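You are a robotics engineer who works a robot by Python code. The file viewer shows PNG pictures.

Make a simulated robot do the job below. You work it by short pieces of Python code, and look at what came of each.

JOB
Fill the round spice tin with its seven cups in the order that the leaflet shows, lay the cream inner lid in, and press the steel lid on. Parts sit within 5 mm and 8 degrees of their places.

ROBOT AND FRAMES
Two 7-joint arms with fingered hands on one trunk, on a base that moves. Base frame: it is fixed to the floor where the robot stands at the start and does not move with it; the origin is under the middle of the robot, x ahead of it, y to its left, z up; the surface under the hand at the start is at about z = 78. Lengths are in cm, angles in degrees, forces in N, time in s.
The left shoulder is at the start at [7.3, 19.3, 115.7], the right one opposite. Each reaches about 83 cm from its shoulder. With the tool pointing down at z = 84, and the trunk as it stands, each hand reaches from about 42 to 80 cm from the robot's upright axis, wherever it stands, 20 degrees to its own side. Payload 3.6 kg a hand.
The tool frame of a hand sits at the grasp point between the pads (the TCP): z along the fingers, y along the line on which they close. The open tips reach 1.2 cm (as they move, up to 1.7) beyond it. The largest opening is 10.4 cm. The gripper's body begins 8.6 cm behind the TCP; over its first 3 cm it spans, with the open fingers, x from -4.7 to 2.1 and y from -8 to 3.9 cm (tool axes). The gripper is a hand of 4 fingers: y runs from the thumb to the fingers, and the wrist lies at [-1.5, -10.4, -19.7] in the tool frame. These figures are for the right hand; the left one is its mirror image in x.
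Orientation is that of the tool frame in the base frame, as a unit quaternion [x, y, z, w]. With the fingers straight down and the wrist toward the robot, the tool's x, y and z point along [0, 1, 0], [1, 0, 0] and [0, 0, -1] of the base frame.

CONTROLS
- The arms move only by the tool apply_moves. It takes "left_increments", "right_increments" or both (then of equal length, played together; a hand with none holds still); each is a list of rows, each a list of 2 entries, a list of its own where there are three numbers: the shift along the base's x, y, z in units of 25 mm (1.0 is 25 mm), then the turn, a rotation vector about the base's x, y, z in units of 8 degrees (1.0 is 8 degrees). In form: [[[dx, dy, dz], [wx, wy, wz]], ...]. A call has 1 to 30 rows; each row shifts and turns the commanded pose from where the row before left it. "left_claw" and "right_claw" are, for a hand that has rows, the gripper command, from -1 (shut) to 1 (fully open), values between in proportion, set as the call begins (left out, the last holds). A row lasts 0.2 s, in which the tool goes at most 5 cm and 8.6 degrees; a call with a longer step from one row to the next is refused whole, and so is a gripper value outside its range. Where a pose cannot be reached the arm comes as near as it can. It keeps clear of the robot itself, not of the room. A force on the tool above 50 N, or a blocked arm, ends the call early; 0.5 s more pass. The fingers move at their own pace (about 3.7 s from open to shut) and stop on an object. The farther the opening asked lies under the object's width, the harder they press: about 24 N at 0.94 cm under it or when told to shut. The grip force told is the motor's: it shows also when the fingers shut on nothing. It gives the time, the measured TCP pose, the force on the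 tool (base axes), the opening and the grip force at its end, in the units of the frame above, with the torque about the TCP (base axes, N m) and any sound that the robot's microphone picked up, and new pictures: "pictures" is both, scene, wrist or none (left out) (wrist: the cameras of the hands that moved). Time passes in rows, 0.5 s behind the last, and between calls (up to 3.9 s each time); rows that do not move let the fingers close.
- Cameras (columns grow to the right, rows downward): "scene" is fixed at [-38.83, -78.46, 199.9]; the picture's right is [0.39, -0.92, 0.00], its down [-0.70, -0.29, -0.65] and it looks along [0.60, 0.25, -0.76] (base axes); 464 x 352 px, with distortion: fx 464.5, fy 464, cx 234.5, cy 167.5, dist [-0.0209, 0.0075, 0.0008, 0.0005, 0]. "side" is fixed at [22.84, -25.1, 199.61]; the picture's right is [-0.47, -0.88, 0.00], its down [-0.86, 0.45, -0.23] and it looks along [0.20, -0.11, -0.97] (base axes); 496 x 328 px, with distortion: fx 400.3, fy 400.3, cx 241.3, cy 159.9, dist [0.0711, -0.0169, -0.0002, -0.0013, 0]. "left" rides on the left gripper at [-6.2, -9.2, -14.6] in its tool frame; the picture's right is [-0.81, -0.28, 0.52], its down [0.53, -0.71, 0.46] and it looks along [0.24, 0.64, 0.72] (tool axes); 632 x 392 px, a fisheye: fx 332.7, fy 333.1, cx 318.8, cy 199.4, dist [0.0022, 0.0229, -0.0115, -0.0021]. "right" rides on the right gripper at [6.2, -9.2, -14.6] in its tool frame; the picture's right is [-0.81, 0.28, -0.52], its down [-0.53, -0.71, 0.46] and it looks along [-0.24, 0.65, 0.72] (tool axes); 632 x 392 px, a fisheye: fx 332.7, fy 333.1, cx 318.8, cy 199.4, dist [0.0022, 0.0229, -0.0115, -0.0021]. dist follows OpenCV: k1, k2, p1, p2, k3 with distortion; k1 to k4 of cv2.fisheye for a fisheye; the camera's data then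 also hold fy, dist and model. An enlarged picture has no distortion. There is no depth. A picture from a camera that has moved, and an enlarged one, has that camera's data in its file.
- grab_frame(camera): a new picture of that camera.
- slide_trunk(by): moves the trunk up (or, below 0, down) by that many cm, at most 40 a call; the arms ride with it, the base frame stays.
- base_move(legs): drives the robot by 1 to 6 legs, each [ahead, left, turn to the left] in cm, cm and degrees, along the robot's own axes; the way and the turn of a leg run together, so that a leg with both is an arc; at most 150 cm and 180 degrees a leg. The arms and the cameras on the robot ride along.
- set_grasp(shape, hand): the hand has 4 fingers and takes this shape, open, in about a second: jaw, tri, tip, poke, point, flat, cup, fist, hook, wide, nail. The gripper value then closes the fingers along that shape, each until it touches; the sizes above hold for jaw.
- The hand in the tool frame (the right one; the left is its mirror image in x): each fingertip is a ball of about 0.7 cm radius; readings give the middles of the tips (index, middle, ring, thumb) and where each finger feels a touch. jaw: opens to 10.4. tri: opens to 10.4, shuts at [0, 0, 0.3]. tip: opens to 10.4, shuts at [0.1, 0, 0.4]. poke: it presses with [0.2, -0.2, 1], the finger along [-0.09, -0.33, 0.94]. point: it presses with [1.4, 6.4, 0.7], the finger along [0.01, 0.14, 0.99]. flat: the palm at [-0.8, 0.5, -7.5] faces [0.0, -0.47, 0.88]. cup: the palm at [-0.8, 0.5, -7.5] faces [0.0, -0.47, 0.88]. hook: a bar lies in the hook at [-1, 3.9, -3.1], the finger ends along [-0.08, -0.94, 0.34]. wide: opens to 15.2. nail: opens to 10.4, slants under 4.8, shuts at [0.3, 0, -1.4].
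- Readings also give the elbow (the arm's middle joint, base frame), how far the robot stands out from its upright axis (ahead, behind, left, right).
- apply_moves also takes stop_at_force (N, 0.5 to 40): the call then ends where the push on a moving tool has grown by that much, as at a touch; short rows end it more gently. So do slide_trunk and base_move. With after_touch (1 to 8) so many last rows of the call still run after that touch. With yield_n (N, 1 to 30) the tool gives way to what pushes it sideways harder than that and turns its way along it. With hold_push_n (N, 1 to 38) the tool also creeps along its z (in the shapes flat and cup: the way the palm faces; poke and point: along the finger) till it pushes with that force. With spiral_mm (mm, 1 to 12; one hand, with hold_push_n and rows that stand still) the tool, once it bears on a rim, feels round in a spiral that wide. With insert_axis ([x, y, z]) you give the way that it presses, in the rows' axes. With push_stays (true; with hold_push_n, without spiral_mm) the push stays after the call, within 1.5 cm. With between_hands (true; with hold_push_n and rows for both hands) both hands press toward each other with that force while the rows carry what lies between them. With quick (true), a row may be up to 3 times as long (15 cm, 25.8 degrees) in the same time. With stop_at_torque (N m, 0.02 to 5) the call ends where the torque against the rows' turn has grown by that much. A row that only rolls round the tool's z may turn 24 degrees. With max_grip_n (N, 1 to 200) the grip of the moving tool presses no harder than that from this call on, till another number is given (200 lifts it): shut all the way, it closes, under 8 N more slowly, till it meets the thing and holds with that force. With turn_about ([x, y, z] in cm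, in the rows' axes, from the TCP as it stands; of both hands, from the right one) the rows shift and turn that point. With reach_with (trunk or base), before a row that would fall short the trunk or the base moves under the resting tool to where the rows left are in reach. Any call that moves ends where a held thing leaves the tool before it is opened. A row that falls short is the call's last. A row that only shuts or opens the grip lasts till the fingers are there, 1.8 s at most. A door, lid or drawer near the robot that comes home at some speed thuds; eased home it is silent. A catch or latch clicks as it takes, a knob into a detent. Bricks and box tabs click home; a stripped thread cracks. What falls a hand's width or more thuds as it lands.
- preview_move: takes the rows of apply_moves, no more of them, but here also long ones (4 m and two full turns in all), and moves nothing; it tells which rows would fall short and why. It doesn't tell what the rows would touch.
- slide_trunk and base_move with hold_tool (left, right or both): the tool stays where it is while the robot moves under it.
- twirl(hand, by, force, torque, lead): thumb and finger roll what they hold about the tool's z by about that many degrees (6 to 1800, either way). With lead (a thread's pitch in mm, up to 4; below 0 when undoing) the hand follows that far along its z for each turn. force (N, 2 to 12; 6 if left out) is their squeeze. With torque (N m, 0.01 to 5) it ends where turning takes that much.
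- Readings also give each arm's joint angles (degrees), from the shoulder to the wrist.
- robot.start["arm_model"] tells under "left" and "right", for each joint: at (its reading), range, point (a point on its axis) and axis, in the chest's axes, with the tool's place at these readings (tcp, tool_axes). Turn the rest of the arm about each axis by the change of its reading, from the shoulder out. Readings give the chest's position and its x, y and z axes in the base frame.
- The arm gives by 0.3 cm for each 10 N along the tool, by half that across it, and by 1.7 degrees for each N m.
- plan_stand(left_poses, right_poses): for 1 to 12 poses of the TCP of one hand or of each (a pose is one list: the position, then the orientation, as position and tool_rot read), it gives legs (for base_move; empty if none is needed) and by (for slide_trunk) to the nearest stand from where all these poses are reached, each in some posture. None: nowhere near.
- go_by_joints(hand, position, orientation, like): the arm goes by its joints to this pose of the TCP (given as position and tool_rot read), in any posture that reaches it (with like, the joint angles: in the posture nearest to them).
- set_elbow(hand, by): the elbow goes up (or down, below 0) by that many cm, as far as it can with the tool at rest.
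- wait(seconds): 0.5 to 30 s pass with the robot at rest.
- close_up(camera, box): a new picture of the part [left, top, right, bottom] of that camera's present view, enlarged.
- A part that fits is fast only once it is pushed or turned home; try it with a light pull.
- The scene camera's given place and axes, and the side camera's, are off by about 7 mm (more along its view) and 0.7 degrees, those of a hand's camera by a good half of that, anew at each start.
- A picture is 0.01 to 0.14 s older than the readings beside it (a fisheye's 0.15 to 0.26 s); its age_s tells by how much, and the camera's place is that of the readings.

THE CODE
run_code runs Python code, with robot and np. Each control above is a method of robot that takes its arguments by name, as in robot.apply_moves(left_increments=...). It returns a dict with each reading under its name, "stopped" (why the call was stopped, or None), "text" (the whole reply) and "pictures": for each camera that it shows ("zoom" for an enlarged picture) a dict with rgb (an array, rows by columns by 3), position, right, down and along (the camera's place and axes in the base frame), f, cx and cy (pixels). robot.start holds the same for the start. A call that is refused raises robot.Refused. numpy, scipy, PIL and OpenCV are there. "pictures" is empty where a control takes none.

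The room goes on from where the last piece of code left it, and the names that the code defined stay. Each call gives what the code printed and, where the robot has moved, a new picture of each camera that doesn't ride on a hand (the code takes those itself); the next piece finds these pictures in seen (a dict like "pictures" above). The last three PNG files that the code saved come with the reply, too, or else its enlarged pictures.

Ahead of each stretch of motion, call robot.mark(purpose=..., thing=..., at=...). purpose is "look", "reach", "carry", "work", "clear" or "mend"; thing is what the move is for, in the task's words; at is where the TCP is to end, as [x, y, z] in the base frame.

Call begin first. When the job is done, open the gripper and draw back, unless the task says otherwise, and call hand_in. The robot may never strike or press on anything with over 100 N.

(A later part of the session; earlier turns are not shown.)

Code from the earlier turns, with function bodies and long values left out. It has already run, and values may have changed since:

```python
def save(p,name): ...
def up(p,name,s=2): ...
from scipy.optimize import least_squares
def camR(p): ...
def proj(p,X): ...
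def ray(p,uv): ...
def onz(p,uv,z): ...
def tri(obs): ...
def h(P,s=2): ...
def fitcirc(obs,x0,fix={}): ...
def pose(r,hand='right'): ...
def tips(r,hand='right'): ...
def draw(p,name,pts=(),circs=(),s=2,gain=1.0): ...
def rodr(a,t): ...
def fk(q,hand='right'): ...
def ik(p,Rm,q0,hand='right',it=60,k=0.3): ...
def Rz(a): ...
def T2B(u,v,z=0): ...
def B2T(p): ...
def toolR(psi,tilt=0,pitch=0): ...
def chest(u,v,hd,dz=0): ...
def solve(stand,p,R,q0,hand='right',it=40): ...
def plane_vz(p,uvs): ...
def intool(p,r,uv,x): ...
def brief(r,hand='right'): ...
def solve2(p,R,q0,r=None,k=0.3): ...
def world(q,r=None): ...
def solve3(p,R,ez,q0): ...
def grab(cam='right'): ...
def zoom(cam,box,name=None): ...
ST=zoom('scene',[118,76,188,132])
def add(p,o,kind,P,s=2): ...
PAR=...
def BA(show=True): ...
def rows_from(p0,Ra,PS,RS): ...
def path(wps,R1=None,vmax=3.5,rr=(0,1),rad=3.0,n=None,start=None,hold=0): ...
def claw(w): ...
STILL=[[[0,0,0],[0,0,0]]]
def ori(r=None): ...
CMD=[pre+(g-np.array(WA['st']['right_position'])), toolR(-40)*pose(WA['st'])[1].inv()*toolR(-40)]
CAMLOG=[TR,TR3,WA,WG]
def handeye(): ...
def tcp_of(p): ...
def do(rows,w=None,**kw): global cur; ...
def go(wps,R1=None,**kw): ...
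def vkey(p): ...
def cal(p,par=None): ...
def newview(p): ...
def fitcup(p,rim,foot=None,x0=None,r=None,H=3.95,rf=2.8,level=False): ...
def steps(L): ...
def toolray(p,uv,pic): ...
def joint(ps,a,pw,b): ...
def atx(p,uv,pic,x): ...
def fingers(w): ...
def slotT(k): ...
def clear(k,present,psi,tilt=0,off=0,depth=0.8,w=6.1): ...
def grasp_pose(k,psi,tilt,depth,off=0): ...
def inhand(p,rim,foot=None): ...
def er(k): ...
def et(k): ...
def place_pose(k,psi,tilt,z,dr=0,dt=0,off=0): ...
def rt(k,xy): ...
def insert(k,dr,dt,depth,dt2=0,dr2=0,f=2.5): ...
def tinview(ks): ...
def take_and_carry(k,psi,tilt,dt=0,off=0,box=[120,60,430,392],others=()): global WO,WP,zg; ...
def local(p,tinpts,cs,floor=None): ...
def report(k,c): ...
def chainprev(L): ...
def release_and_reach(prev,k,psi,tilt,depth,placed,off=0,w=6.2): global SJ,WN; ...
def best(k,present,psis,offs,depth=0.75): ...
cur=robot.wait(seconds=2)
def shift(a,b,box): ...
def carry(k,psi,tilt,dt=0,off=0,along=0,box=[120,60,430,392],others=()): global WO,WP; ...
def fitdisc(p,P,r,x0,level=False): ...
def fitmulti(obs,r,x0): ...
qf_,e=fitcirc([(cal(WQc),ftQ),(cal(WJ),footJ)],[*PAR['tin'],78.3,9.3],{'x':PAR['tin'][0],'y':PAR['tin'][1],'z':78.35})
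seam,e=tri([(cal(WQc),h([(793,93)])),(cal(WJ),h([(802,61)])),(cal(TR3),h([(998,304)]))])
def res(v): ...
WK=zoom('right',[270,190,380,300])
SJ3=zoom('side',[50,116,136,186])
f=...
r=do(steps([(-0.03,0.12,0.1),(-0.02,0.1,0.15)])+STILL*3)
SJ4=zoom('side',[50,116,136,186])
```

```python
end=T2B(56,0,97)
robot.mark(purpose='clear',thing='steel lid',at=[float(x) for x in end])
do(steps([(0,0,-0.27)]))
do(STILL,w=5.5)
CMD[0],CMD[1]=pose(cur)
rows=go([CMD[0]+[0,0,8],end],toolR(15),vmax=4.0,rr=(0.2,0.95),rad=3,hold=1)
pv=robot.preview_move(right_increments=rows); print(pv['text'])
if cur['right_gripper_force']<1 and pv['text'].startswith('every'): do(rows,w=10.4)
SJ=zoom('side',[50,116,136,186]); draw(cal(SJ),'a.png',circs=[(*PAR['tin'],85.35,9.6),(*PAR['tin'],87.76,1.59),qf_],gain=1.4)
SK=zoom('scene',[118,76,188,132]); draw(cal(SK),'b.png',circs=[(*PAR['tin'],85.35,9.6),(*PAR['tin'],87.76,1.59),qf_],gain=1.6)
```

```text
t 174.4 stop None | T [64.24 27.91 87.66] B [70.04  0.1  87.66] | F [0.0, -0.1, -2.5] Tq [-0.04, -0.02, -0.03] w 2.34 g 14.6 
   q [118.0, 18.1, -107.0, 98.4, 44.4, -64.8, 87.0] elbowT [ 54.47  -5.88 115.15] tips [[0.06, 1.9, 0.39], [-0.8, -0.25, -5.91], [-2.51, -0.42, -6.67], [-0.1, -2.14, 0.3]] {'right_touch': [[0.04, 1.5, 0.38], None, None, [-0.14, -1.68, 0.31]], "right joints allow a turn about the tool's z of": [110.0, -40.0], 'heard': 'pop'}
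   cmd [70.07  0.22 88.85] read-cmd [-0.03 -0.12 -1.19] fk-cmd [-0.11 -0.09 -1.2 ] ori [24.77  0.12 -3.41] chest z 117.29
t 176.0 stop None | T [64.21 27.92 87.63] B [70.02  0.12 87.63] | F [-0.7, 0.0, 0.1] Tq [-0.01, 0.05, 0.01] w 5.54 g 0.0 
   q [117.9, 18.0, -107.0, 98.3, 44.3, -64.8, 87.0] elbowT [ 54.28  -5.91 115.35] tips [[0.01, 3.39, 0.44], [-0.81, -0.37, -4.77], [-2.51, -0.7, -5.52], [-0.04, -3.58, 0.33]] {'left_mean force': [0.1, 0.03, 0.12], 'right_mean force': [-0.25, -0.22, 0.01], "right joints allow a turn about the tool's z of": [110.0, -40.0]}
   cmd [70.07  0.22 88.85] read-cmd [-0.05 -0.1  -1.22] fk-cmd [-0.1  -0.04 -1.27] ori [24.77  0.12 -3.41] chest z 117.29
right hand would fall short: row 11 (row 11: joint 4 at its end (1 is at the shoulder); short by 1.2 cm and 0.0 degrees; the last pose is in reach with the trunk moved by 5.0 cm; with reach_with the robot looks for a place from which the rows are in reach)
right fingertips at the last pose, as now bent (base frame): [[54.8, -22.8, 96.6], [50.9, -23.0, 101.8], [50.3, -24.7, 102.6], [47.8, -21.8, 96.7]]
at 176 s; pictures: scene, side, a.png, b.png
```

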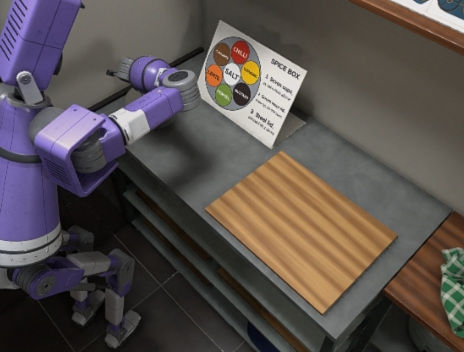

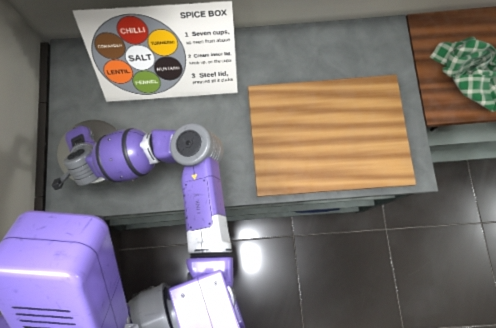

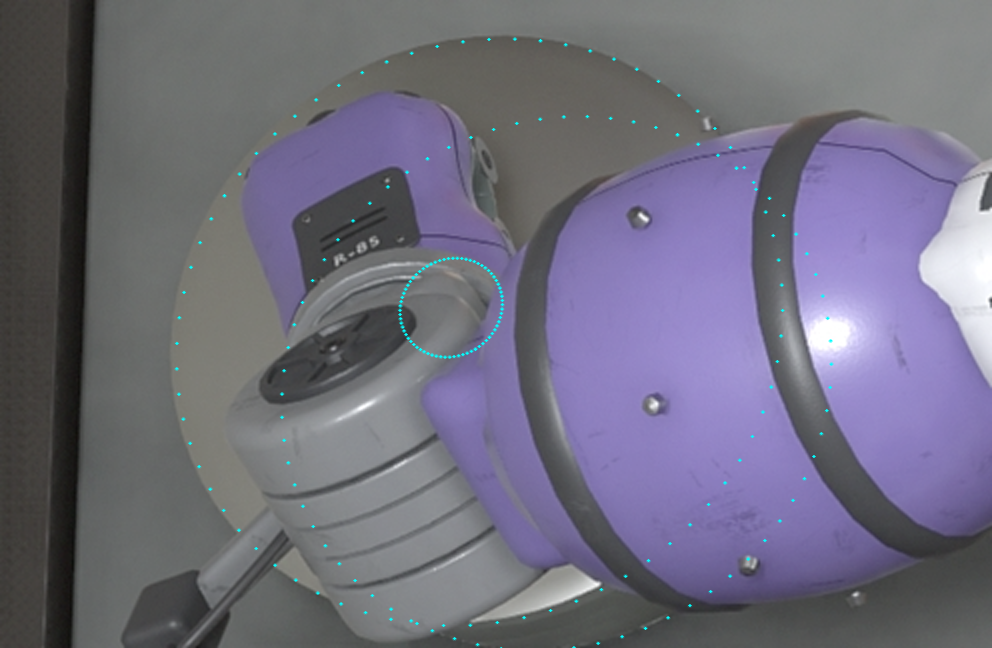

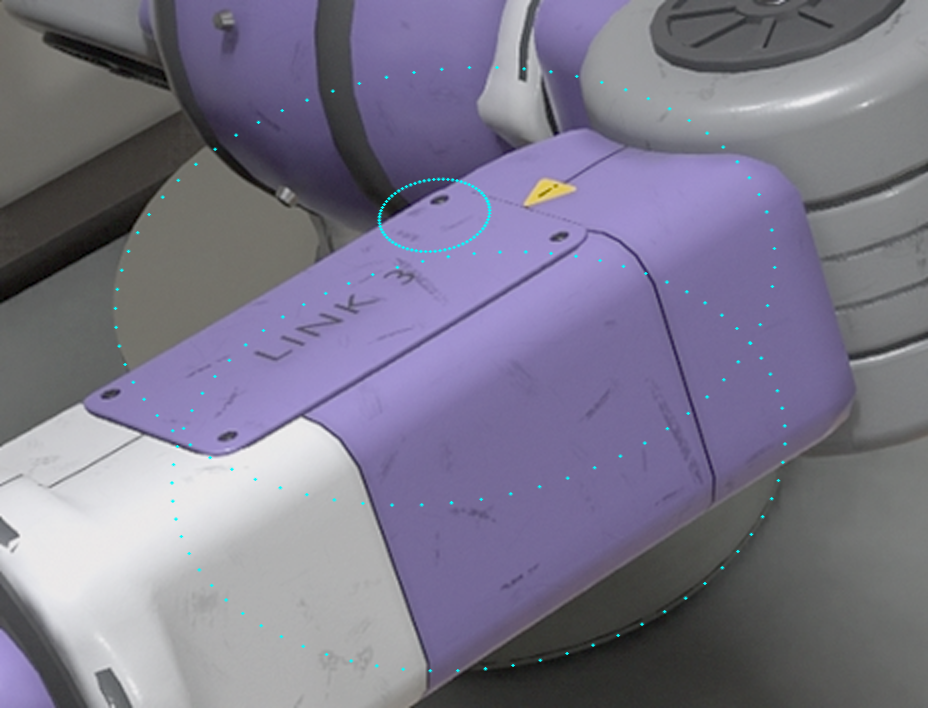

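```python
robot.mark(purpose='mend',thing='steel lid',at=[70.05,0.0,87.4])
r=do(steps([(0.03,-0.05,-0.08)])+STILL*5,w=1.8,max_grip_n=18)
if r['right_gripper_force']>10:
    do(steps([(0,0,0.3),(0,0,0.6),(0,0,0.8),(0,0,0.6),(0,-0.05,0.3)])+STILL*3)
WO=zoom('right',[100,70,440,392]); CAMLOG.append(WO); draw(cal(WO),'a.png',circs=[qf_],gain=1.5)
SJ2=zoom('side',[50,114,136,184]); draw(cal(SJ2),'b.png',circs=[(*PAR['tin'],88.0,9.6)],gain=1.4)
SK=zoom('scene',[118,76,188,132]); draw(cal(SK),'c.png',circs=[(*PAR['tin'],88.0,9.6),qf_],gain=1.6)
```

```text
t 178.1 stop None | T [64.39 27.88 87.48] B [70.17  0.01 87.48] | F [0.4, -1.3, -0.1] Tq [-0.02, 0.0, 0.03] w 2.5 g 17.5 
   q [117.7, 18.2, -107.1, 98.3, 44.2, -64.7, 87.0] elbowT [ 54.28  -5.91 115.35] tips [[-0.04, 1.84, 0.35], [-0.75, -0.37, -5.83], [-2.5, -0.45, -6.55], [0.03, -2.16, 0.29]] {'left_mean force': [0.01, -0.06, -0.17], 'right_mean force': [0.66, -0.4, -0.15], 'right_touch': [[-0.03, 1.37, 0.39], None, None, [0.05, -1.74, 0.28]], "right joints allow a turn about the tool's z of": [110.0, -40.0]}
   cmd [70.05  0.07 87.55] read-cmd [ 0.12 -0.06 -0.07] fk-cmd [-0.11 -0.07 -0.19] ori [24.85  0.2  -3.32] chest z 117.29
t 179.8 stop None | T [64.39 27.69 90.26] B [70.09 -0.16 90.26] | F [0.8, 0.2, -1.3] Tq [0.01, 0.03, 0.01] w 2.57 g 18.7 
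   q [120.9, 18.8, -106.1, 99.9, 47.6, -65.8, 85.9] elbowT [ 54.16  -6.35 116.67] tips [[0.07, 1.79, 0.39], [-0.89, -0.34, -5.92], [-2.53, -0.44, -6.55], [0.03, -2.16, 0.29]] {'left_mean force': [-0.07, 0.07, 0.24], 'right_mean force': [0.16, 0.1, -1.63], 'right_touch': [[0.13, 1.35, 0.4], None, None, [0.06, -1.71, 0.32]], "right joints allow a turn about the tool's z of": [120.0, -40.0]}
   cmd [70.05  0.02 90.15] read-cmd [ 0.04 -0.18  0.11] fk-cmd [-0.15 -0.   -0.07] ori [24.85  0.2  -3.49] chest z 117.32
at 180 s; pictures: scene, side, a.png, b.png, c.png
```

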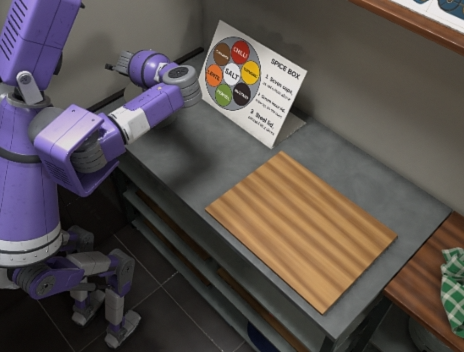

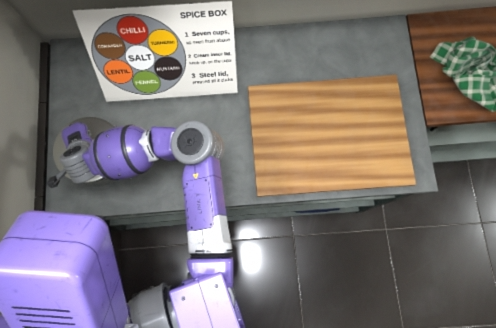

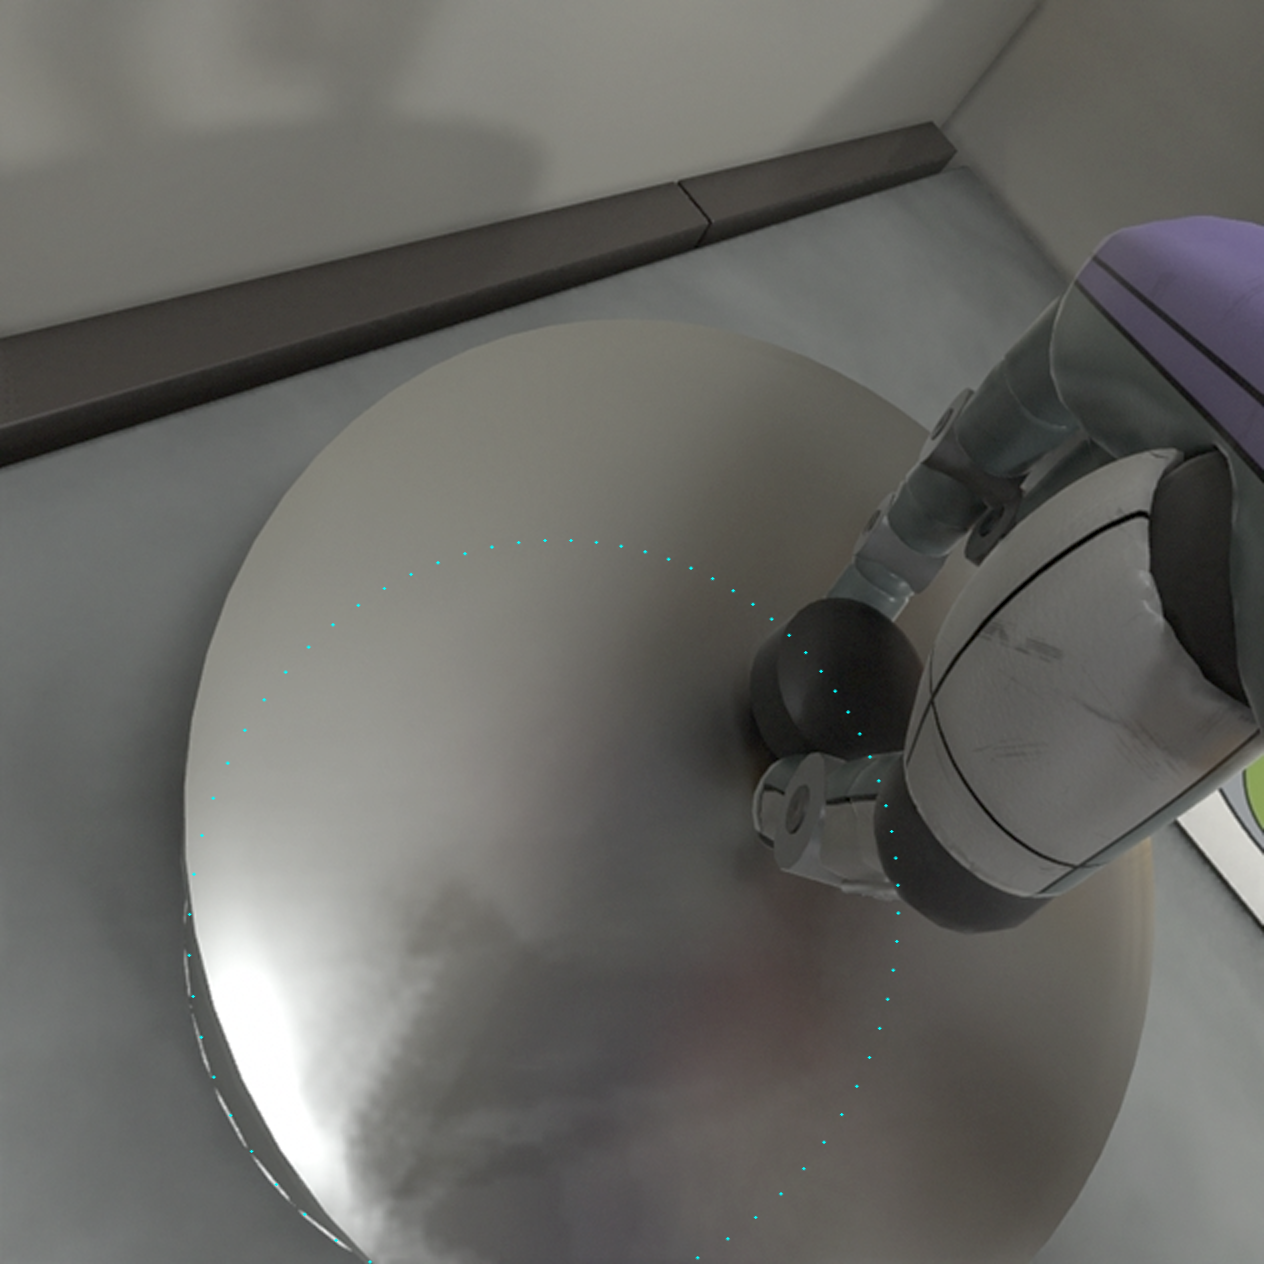

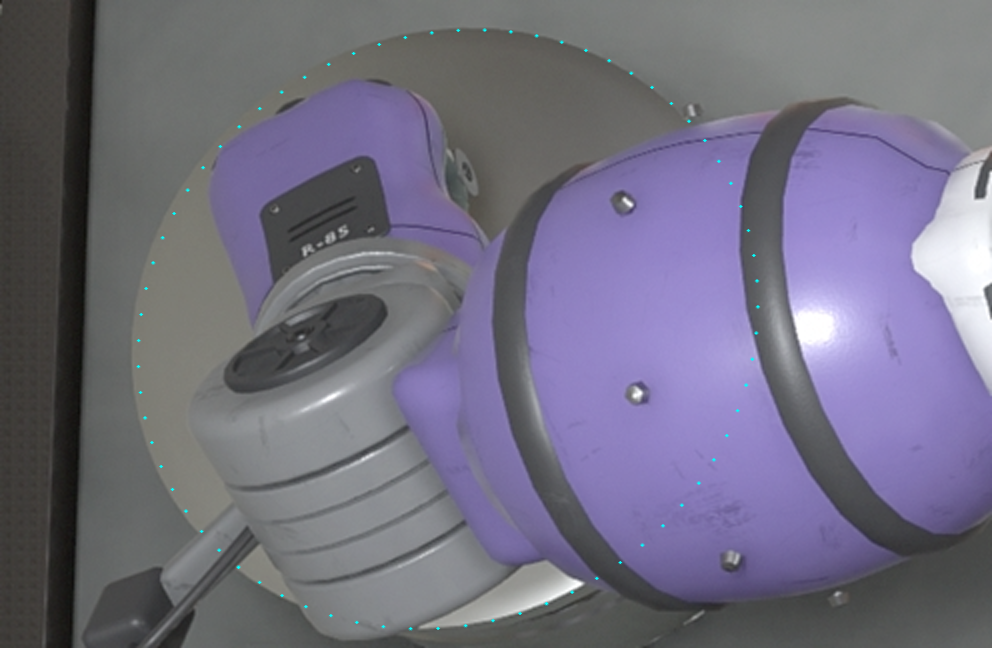

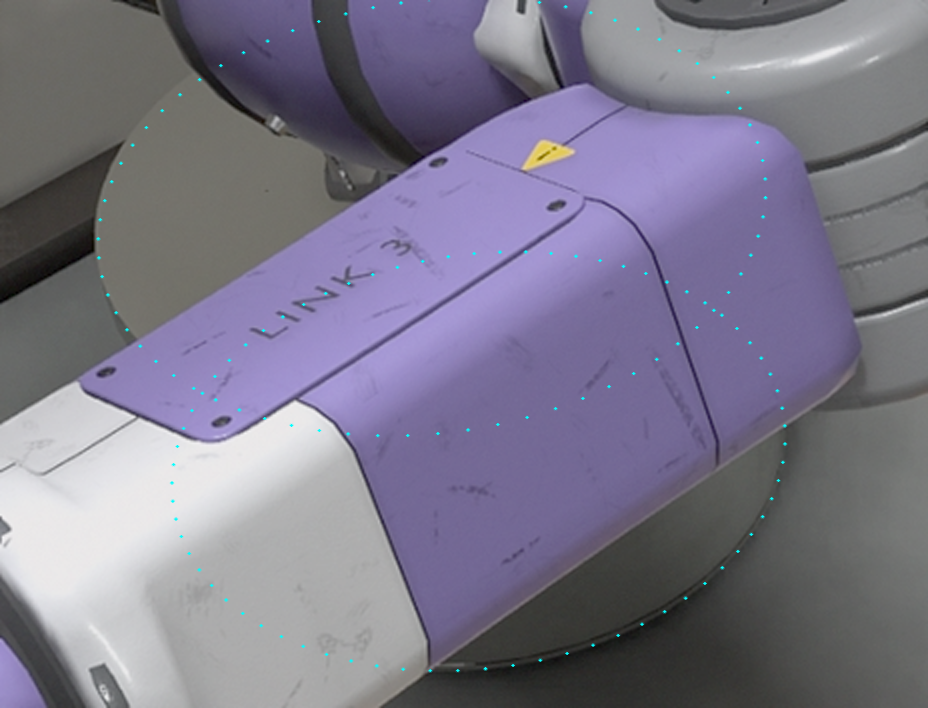

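```python
ftO=h([(186,915),(187,980),(202,1050),(231,1120),(270,1183),(325,1232)])
def res(v):
    P=dict(PAR);P[vkey(WO)]=v;q=cal(WO,P);X=onz(q,ftO,qf_[2]);d=ray(q,h([(710,222)]))[0];e=seam-q['position']
    return np.r_[v/np.array([.12,.12,.12,.13,.13,.13]),(np.hypot(*(X[:,:2]-PAR['tin']).T)-qf_[3])/0.04,(e-d*(e@d))/0.1]
s=least_squares(res,np.zeros(6)); print(s.x,s.fun); PAR[vkey(WO)]=s.x
stO=h([(620,319),(520,332),(420,374),(320,452),(245,560),(201,685),(185,810),(199,945),(238,1070),(303,1182),(365,1250),(730,330),(830,366),(910,417),(1154,900),(1143,1020),(1103,1145),(1046,1238)])
c,e=fitdisc(WO,stO,9.57,[70,0,88])
stS=h([(470,27),(390,38),(310,69),(185,185),(148,262),(132,350),(139,430),(170,505),(265,588),(560,40),(630,72),(470,627),(520,614),(570,592)])
stK=h([(170,93),(135,135),(105,188),(95,240),(102,297)])
fitmulti([(SJ2,stS),(SK,stK)],9.6,[70,0,88]);fitmulti([(SJ2,stS),(SK,stK),(WO,stO)],9.58,[70,0,88])
print('tin shift in scene px',shift(ST,SK,(640,560,800,660)))
```

```text
[ 0.03  0.03  0.04  0.02 -0.01  0.02] [ 0.23  0.27  0.36  0.18 -0.1   0.14 -0.03  0.27 -0.15 -0.28  0.72 -0.37 -0.18 -0.04 -0.25]
centre [69.88 -0.01 88.36] lean [-0.89 -0.53] rms 0.016 in tool [ 0.05 -0.26  1.85]
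multi [69.93  0.07 88.19] [-0.78  0.57] 0.058
multi [69.9   0.03 88.28] [-1.22  0.24] 0.055
tin shift in scene px [0.35 0.97]
at 180 s; pictures: none, as the robot has not moved
```

```python
rows=[[[0.05/2.5,-0.12/2.5,-0.45/2.5],[0.3/8,0.7/8,0]]]+steps([(0,0,-0.5),(0,0,-0.45),(0,0,-0.3)]+[(0,0,-0.15)]*13)
r=do(rows,stop_at_force=4); dn=90.2-pose(r)[0][2]; print('down',dn)
if dn>2.55:
    robot.mark(purpose='work',thing='steel lid',at=[70.1,-0.1,87.2])
    r=do(STILL*8,hold_push_n=20,insert_axis=[0,0,-1]); print(r.get('heard'))
SJ3=zoom('side',[50,116,136,186]); draw(cal(SJ3),'b.png',circs=[(*PAR['tin'],85.35,9.6)],gain=1.4)
```

```text
t 183.2 stop stopped in row 14 (right hand): the force on the tool changed by as much as was asked; the commanded pose now lies on the row's line, as far along as the tool got | T [64.45 27.69 87.41] B [70.15 -0.18 87.41] | F [0.9, 0.5, -0.1] Tq [-0.01, -0.04, -0.01] w 2.63 g 18.3 
   q [117.5, 18.5, -106.7, 97.8, 45.1, -64.0, 86.2] elbowT [ 54.45  -6.09 115.29] tips [[0.07, 1.79, 0.39], [-0.89, -0.34, -5.92], [-2.53, -0.44, -6.55], [0.08, -2.2, 0.31]] {'right_touch': [[0.17, 1.39, 0.38], None, None, [0.17, -1.73, 0.27]], "right joints allow a turn about the tool's z of": [110.0, -40.0], 'stopped in row 14 (right hand)': "the force on the tool changed by as much as was asked; the commanded pose now lies on the row's line, as far along as the tool got"}
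   cmd [70.1 -0.1 86.5] read-cmd [ 0.05 -0.08  0.91] fk-cmd [-0.09  0.05  0.88] ori [24.68  0.62 -2.6 ] chest z 117.32
down 2.7900000000000063
t 185.1 stop None | T [64.43 27.76 86.72] B [70.16 -0.11 86.72] | F [0.6, -0.7, 11.1] Tq [0.07, 0.34, 0.04] w 2.74 g 18.0 
   q [116.4, 18.4, -106.8, 97.3, 44.1, -63.6, 86.4] elbowT [ 53.88  -6.11 114.33] tips [[-0.03, 1.67, 0.29], [-0.89, -0.34, -5.92], [-2.53, -0.44, -6.55], [0.08, -1.95, 0.24]] {'left_mean force': [0.04, 0.07, 0.05], 'right_mean force': [-0.06, -0.76, 13.44], 'right_touch': [[-0.02, 1.43, -0.14], None, None, [0.23, -2.04, 0.5]], "right joints allow a turn about the tool's z of": [110.0, -40.0], 'heard': 'snap'}
   cmd [70.15 -0.18 87.41] read-cmd [ 0.01  0.07 -0.69] fk-cmd [-0.12  0.04 -0.72] ori [24.84  0.86 -2.68] chest z 117.41
snap
at 185 s; pictures: scene, side, b.png
```

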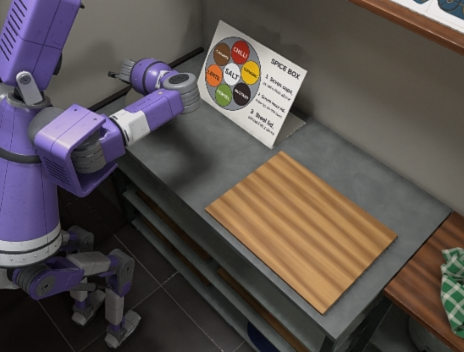

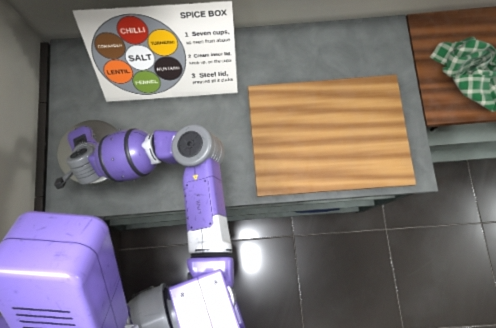

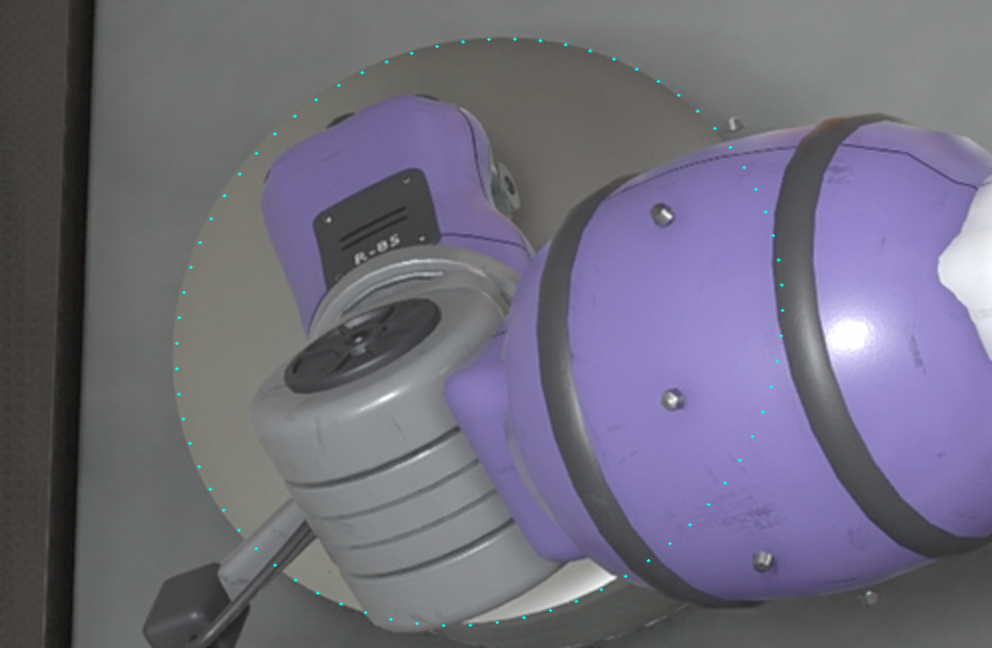

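```python
robot.mark(purpose='work',thing='steel lid',at=[70.15,-0.1,86.9])
r=do(STILL*7,hold_push_n=1,insert_axis=[0,0,-1],max_grip_n=10); f0=r['right_contact_force'][2]
if 'heard' not in r and -1<f0<4:
    r=do(steps([(0,0,0.05)]*5)+STILL*2,stop_at_force=float(f0+4.0))
```

```text
t 186.6 stop None | T [64.21 27.8  86.7 ] B [69.97  0.01 86.7 ] | F [-0.1, 0.5, -1.0] Tq [0.01, 0.09, 0.0] w 2.7 g 9.9 
   q [116.4, 18.4, -106.6, 97.4, 44.4, -63.8, 86.1] elbowT [ 54.13  -6.13 114.63] tips [[0.14, 1.78, 0.36], [-0.89, -0.34, -5.92], [-2.53, -0.44, -6.55], [0.05, -2.12, 0.16]] {'left_mean force': [0.0, -0.03, 0.08], 'right_mean force': [0.3, 0.59, 1.53], 'right_touch': [[0.04, 1.58, 0.0], None, None, [0.17, -1.91, 0.24]], "right joints allow a turn about the tool's z of": [110.0, -40.0]}
   cmd [70.15 -0.18 87.41] read-cmd [-0.18  0.19 -0.71] fk-cmd [-0.19  0.1  -0.67] ori [24.68  0.78 -2.44] chest z 117.42
at 187 s; pictures: scene, side
```

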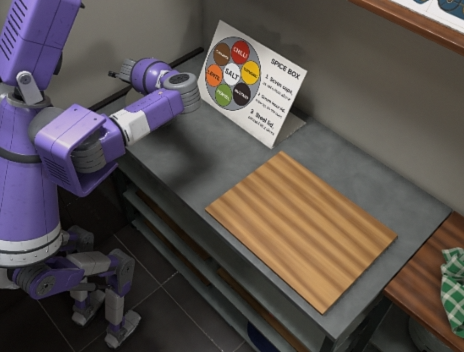

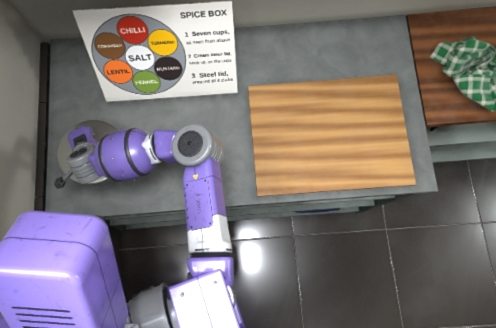

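```python
r=do(steps([(0,0,0.04)]*3)+STILL*3,stop_at_force=3.5); print(r.get('heard'),r.get('right_mean force'))
```

```text
t 188.0 stop None | T [64.22 27.8  86.71] B [69.98  0.01 86.71] | F [-0.1, 0.3, -2.7] Tq [0.0, 0.06, -0.03] w 2.7 g 10.7 
   q [116.4, 18.4, -106.6, 97.4, 44.3, -63.9, 86.2] elbowT [ 54.13  -6.13 114.63] tips [[0.14, 1.78, 0.36], [-0.89, -0.34, -5.92], [-2.53, -0.44, -6.55], [0.05, -2.12, 0.16]] {'left_mean force': [-0.28, 0.33, 0.08], 'right_mean force': [-0.05, 0.51, -2.84], 'right_touch': [[0.1, 1.51, -0.03], None, None, [0.16, -1.84, 0.18]], "right joints allow a turn about the tool's z of": [110.0, -40.0]}
   cmd [70.15 -0.18 87.53] read-cmd [-0.17  0.19 -0.82] fk-cmd [-0.13  0.08 -0.81] ori [24.68  0.78 -2.44] chest z 117.39
None [-0.05, 0.51, -2.84]
at 188 s; pictures: scene, side
```

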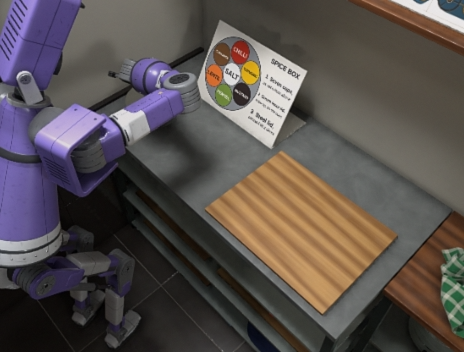

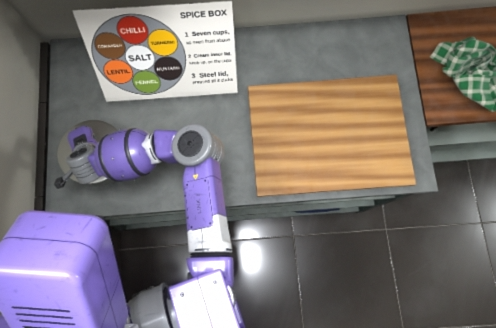

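```python
end=T2B(61,-4,96)
robot.mark(purpose='clear',thing='steel lid',at=[float(x) for x in end])
r=do(STILL,w=5.8); print(r.get('heard'))
CMD[0],CMD[1]=pose(cur)
rows=go([CMD[0]+[0,0,8],end],toolR(15),vmax=4.0,rr=(0.2,0.95),rad=3,hold=2)
pv=robot.preview_move(right_increments=rows); print(pv['text'])
if 'heard' not in r and cur['right_gripper_force']<1 and pv['text'].startswith('every'): r=do(rows,w=10.4); print(r.get('heard'))
SJ=zoom('side',[50,116,136,186]); draw(cal(SJ),'a.png',circs=[(*PAR['tin'],85.35,9.6),(*PAR['tin'],87.76,1.59)],gain=1.4)
SK=zoom('scene',[118,76,188,132]); draw(cal(SK),'b.png',circs=[(*PAR['tin'],85.35,9.6),(*PAR['tin'],87.76,1.59)],gain=1.6)
WZ=zoom('right',[0,0,190,190]); draw(cal(WZ),'c.png',circs=[(*PAR['tin'],85.35,9.57)],gain=1.5)
```

```text
t 189.6 stop None | T [64.3  27.75 86.92] B [70.03 -0.07 86.92] | F [-0.3, -0.4, 0.5] Tq [-0.02, -0.03, 0.01] w 5.69 g 0.0 
   q [116.5, 18.5, -106.6, 97.5, 44.2, -63.9, 86.2] elbowT [ 54.29  -6.29 114.58] tips [[-0.07, 3.59, 0.39], [-0.92, -0.37, -4.61], [-2.55, -0.71, -5.66], [0.05, -3.77, 0.26]] {'left_mean force': [-0.05, -0.23, -0.19], 'right_mean force': [0.04, 0.06, -1.12], "right joints allow a turn about the tool's z of": [110.0, -40.0]}
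   cmd [70.15 -0.18 87.53] read-cmd [-0.12  0.11 -0.61] fk-cmd [-0.09  0.02 -0.7 ] ori [24.68  0.78 -2.6 ] chest z 117.39
None
every row is in reach
right fingertips at the last pose, as now bent (base frame): [[58.0, -28.5, 95.5], [53.9, -28.8, 100.6], [53.4, -30.3, 101.5], [50.8, -27.4, 95.6]]
t 192.5 stop None | T [61.08 -4.   95.91] B [ 54.47 -27.93  95.91] | F [-0.3, -0.1, 0.0] Tq [0.03, -0.01, -0.01] w 10.38 g 0.2 
   q [132.0, 80.0, -103.9, 135.4, 58.7, -67.7, 62.0] elbowT [ 38.6  -34.11 116.75] tips [[0.02, 5.77, 0.25], [-0.92, -0.37, -4.61], [-2.48, -0.74, -5.53], [0.06, -6.0, 0.03]] {'left_mean force': [0.27, 0.02, 0.12], 'right_mean force': [-0.03, 0.14, -0.06], "right joints allow a turn about the tool's z of": [110.0, -220.0]}
   cmd [ 54.39 -27.9   96.  ] read-cmd [ 0.08 -0.03 -0.09] fk-cmd [ 0.01 -0.05  0.02] ori [15.21 -0.09  0.08] chest z 116.73
None
at 193 s; pictures: scene, side, a.png, b.png, c.png
```

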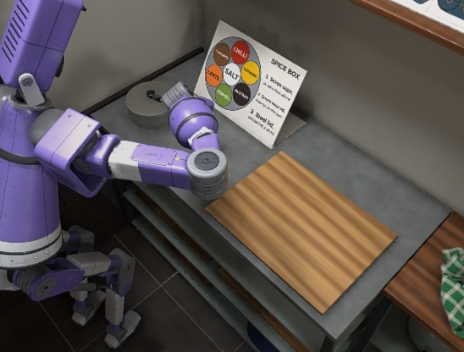

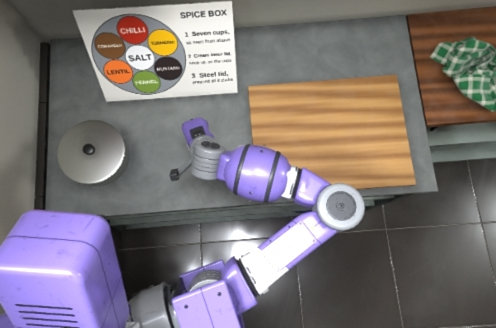

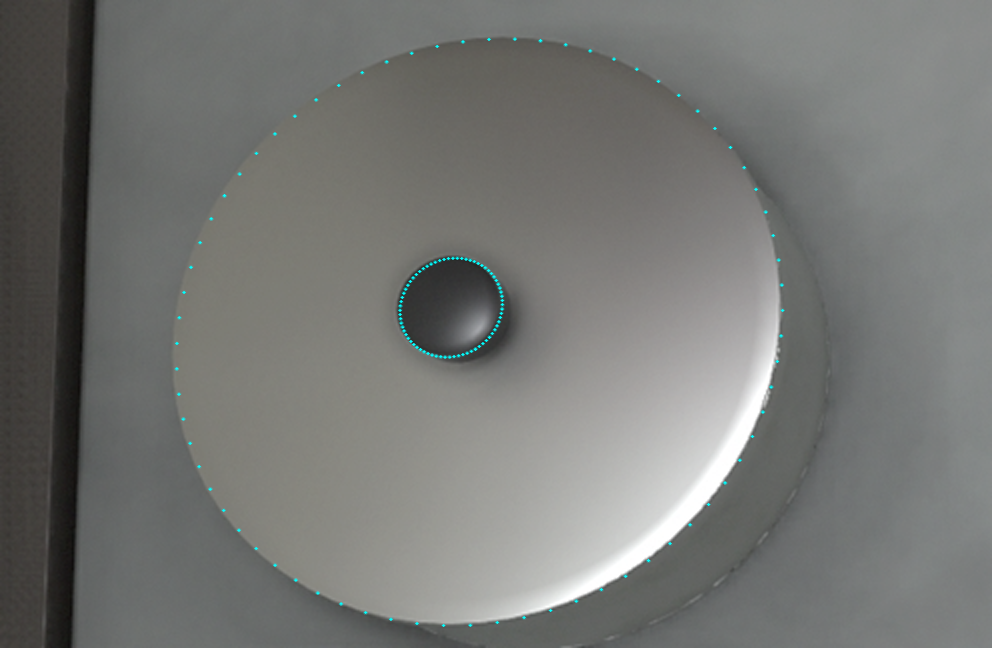

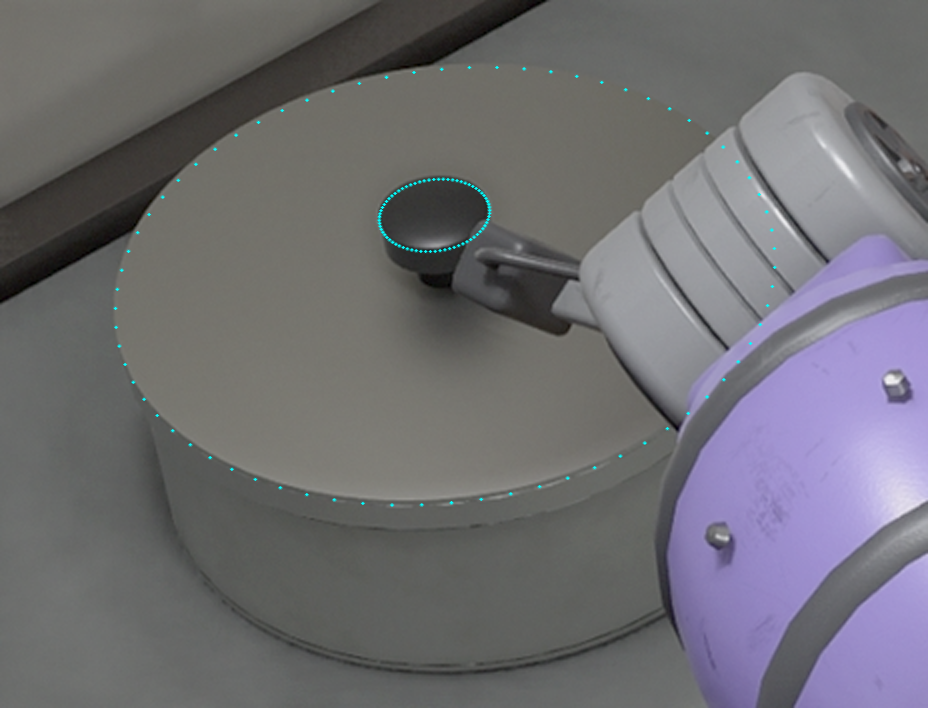

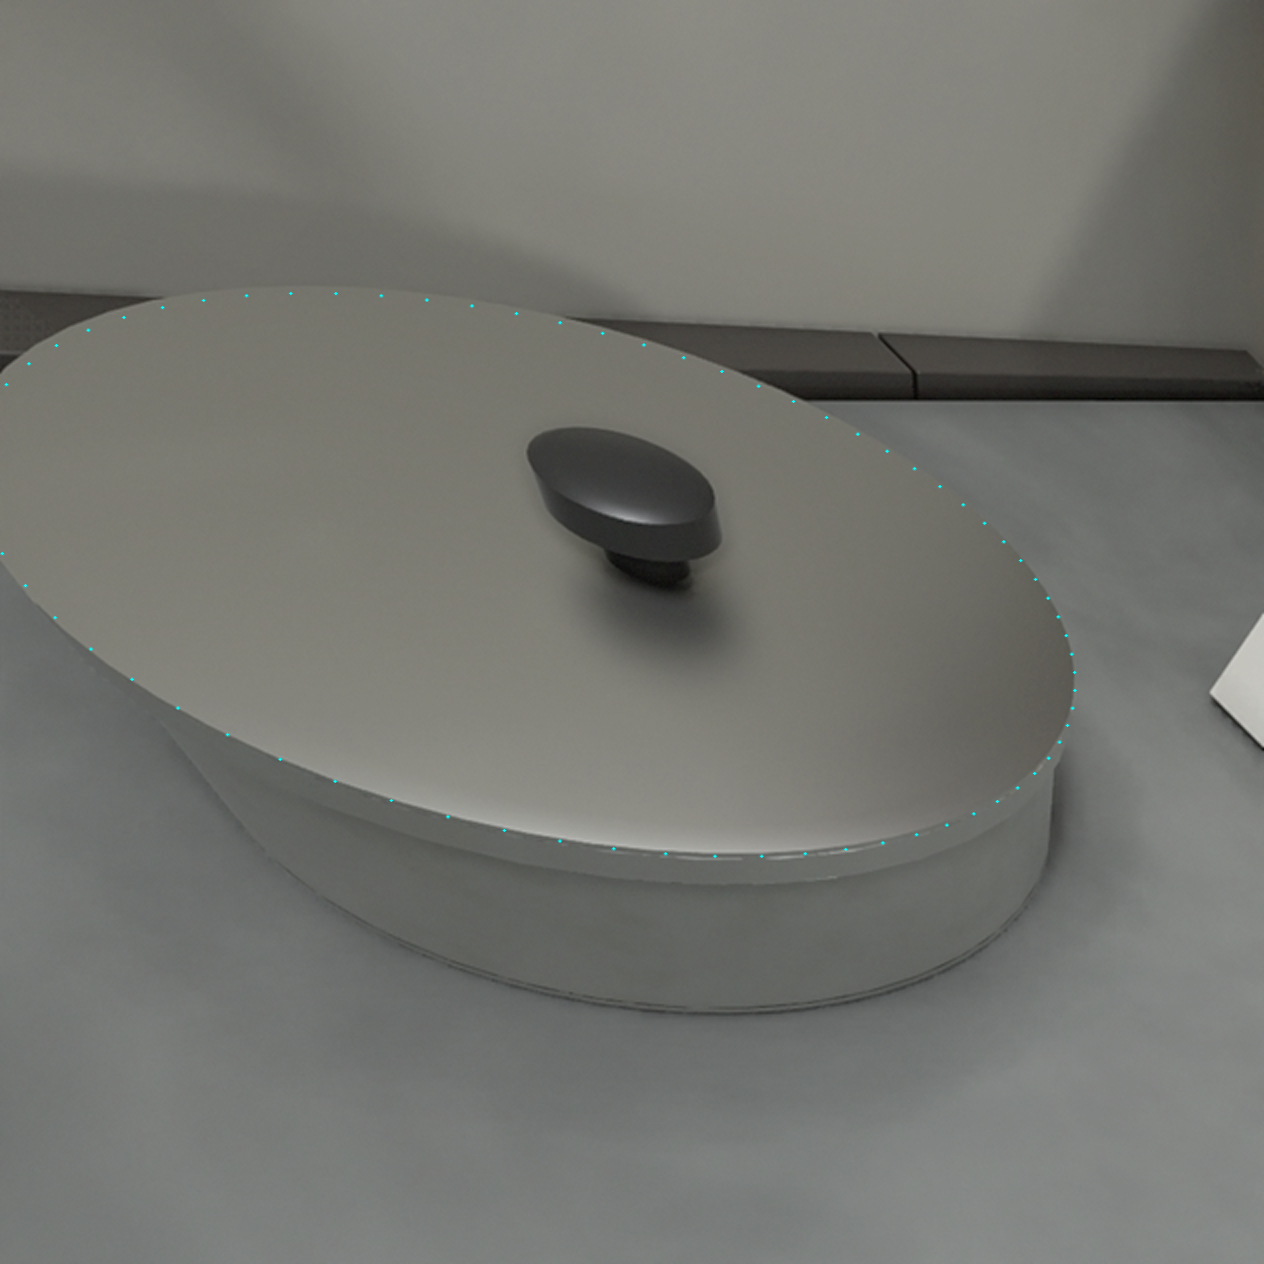

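Request:
hand_in()

```text
Handed in.
```

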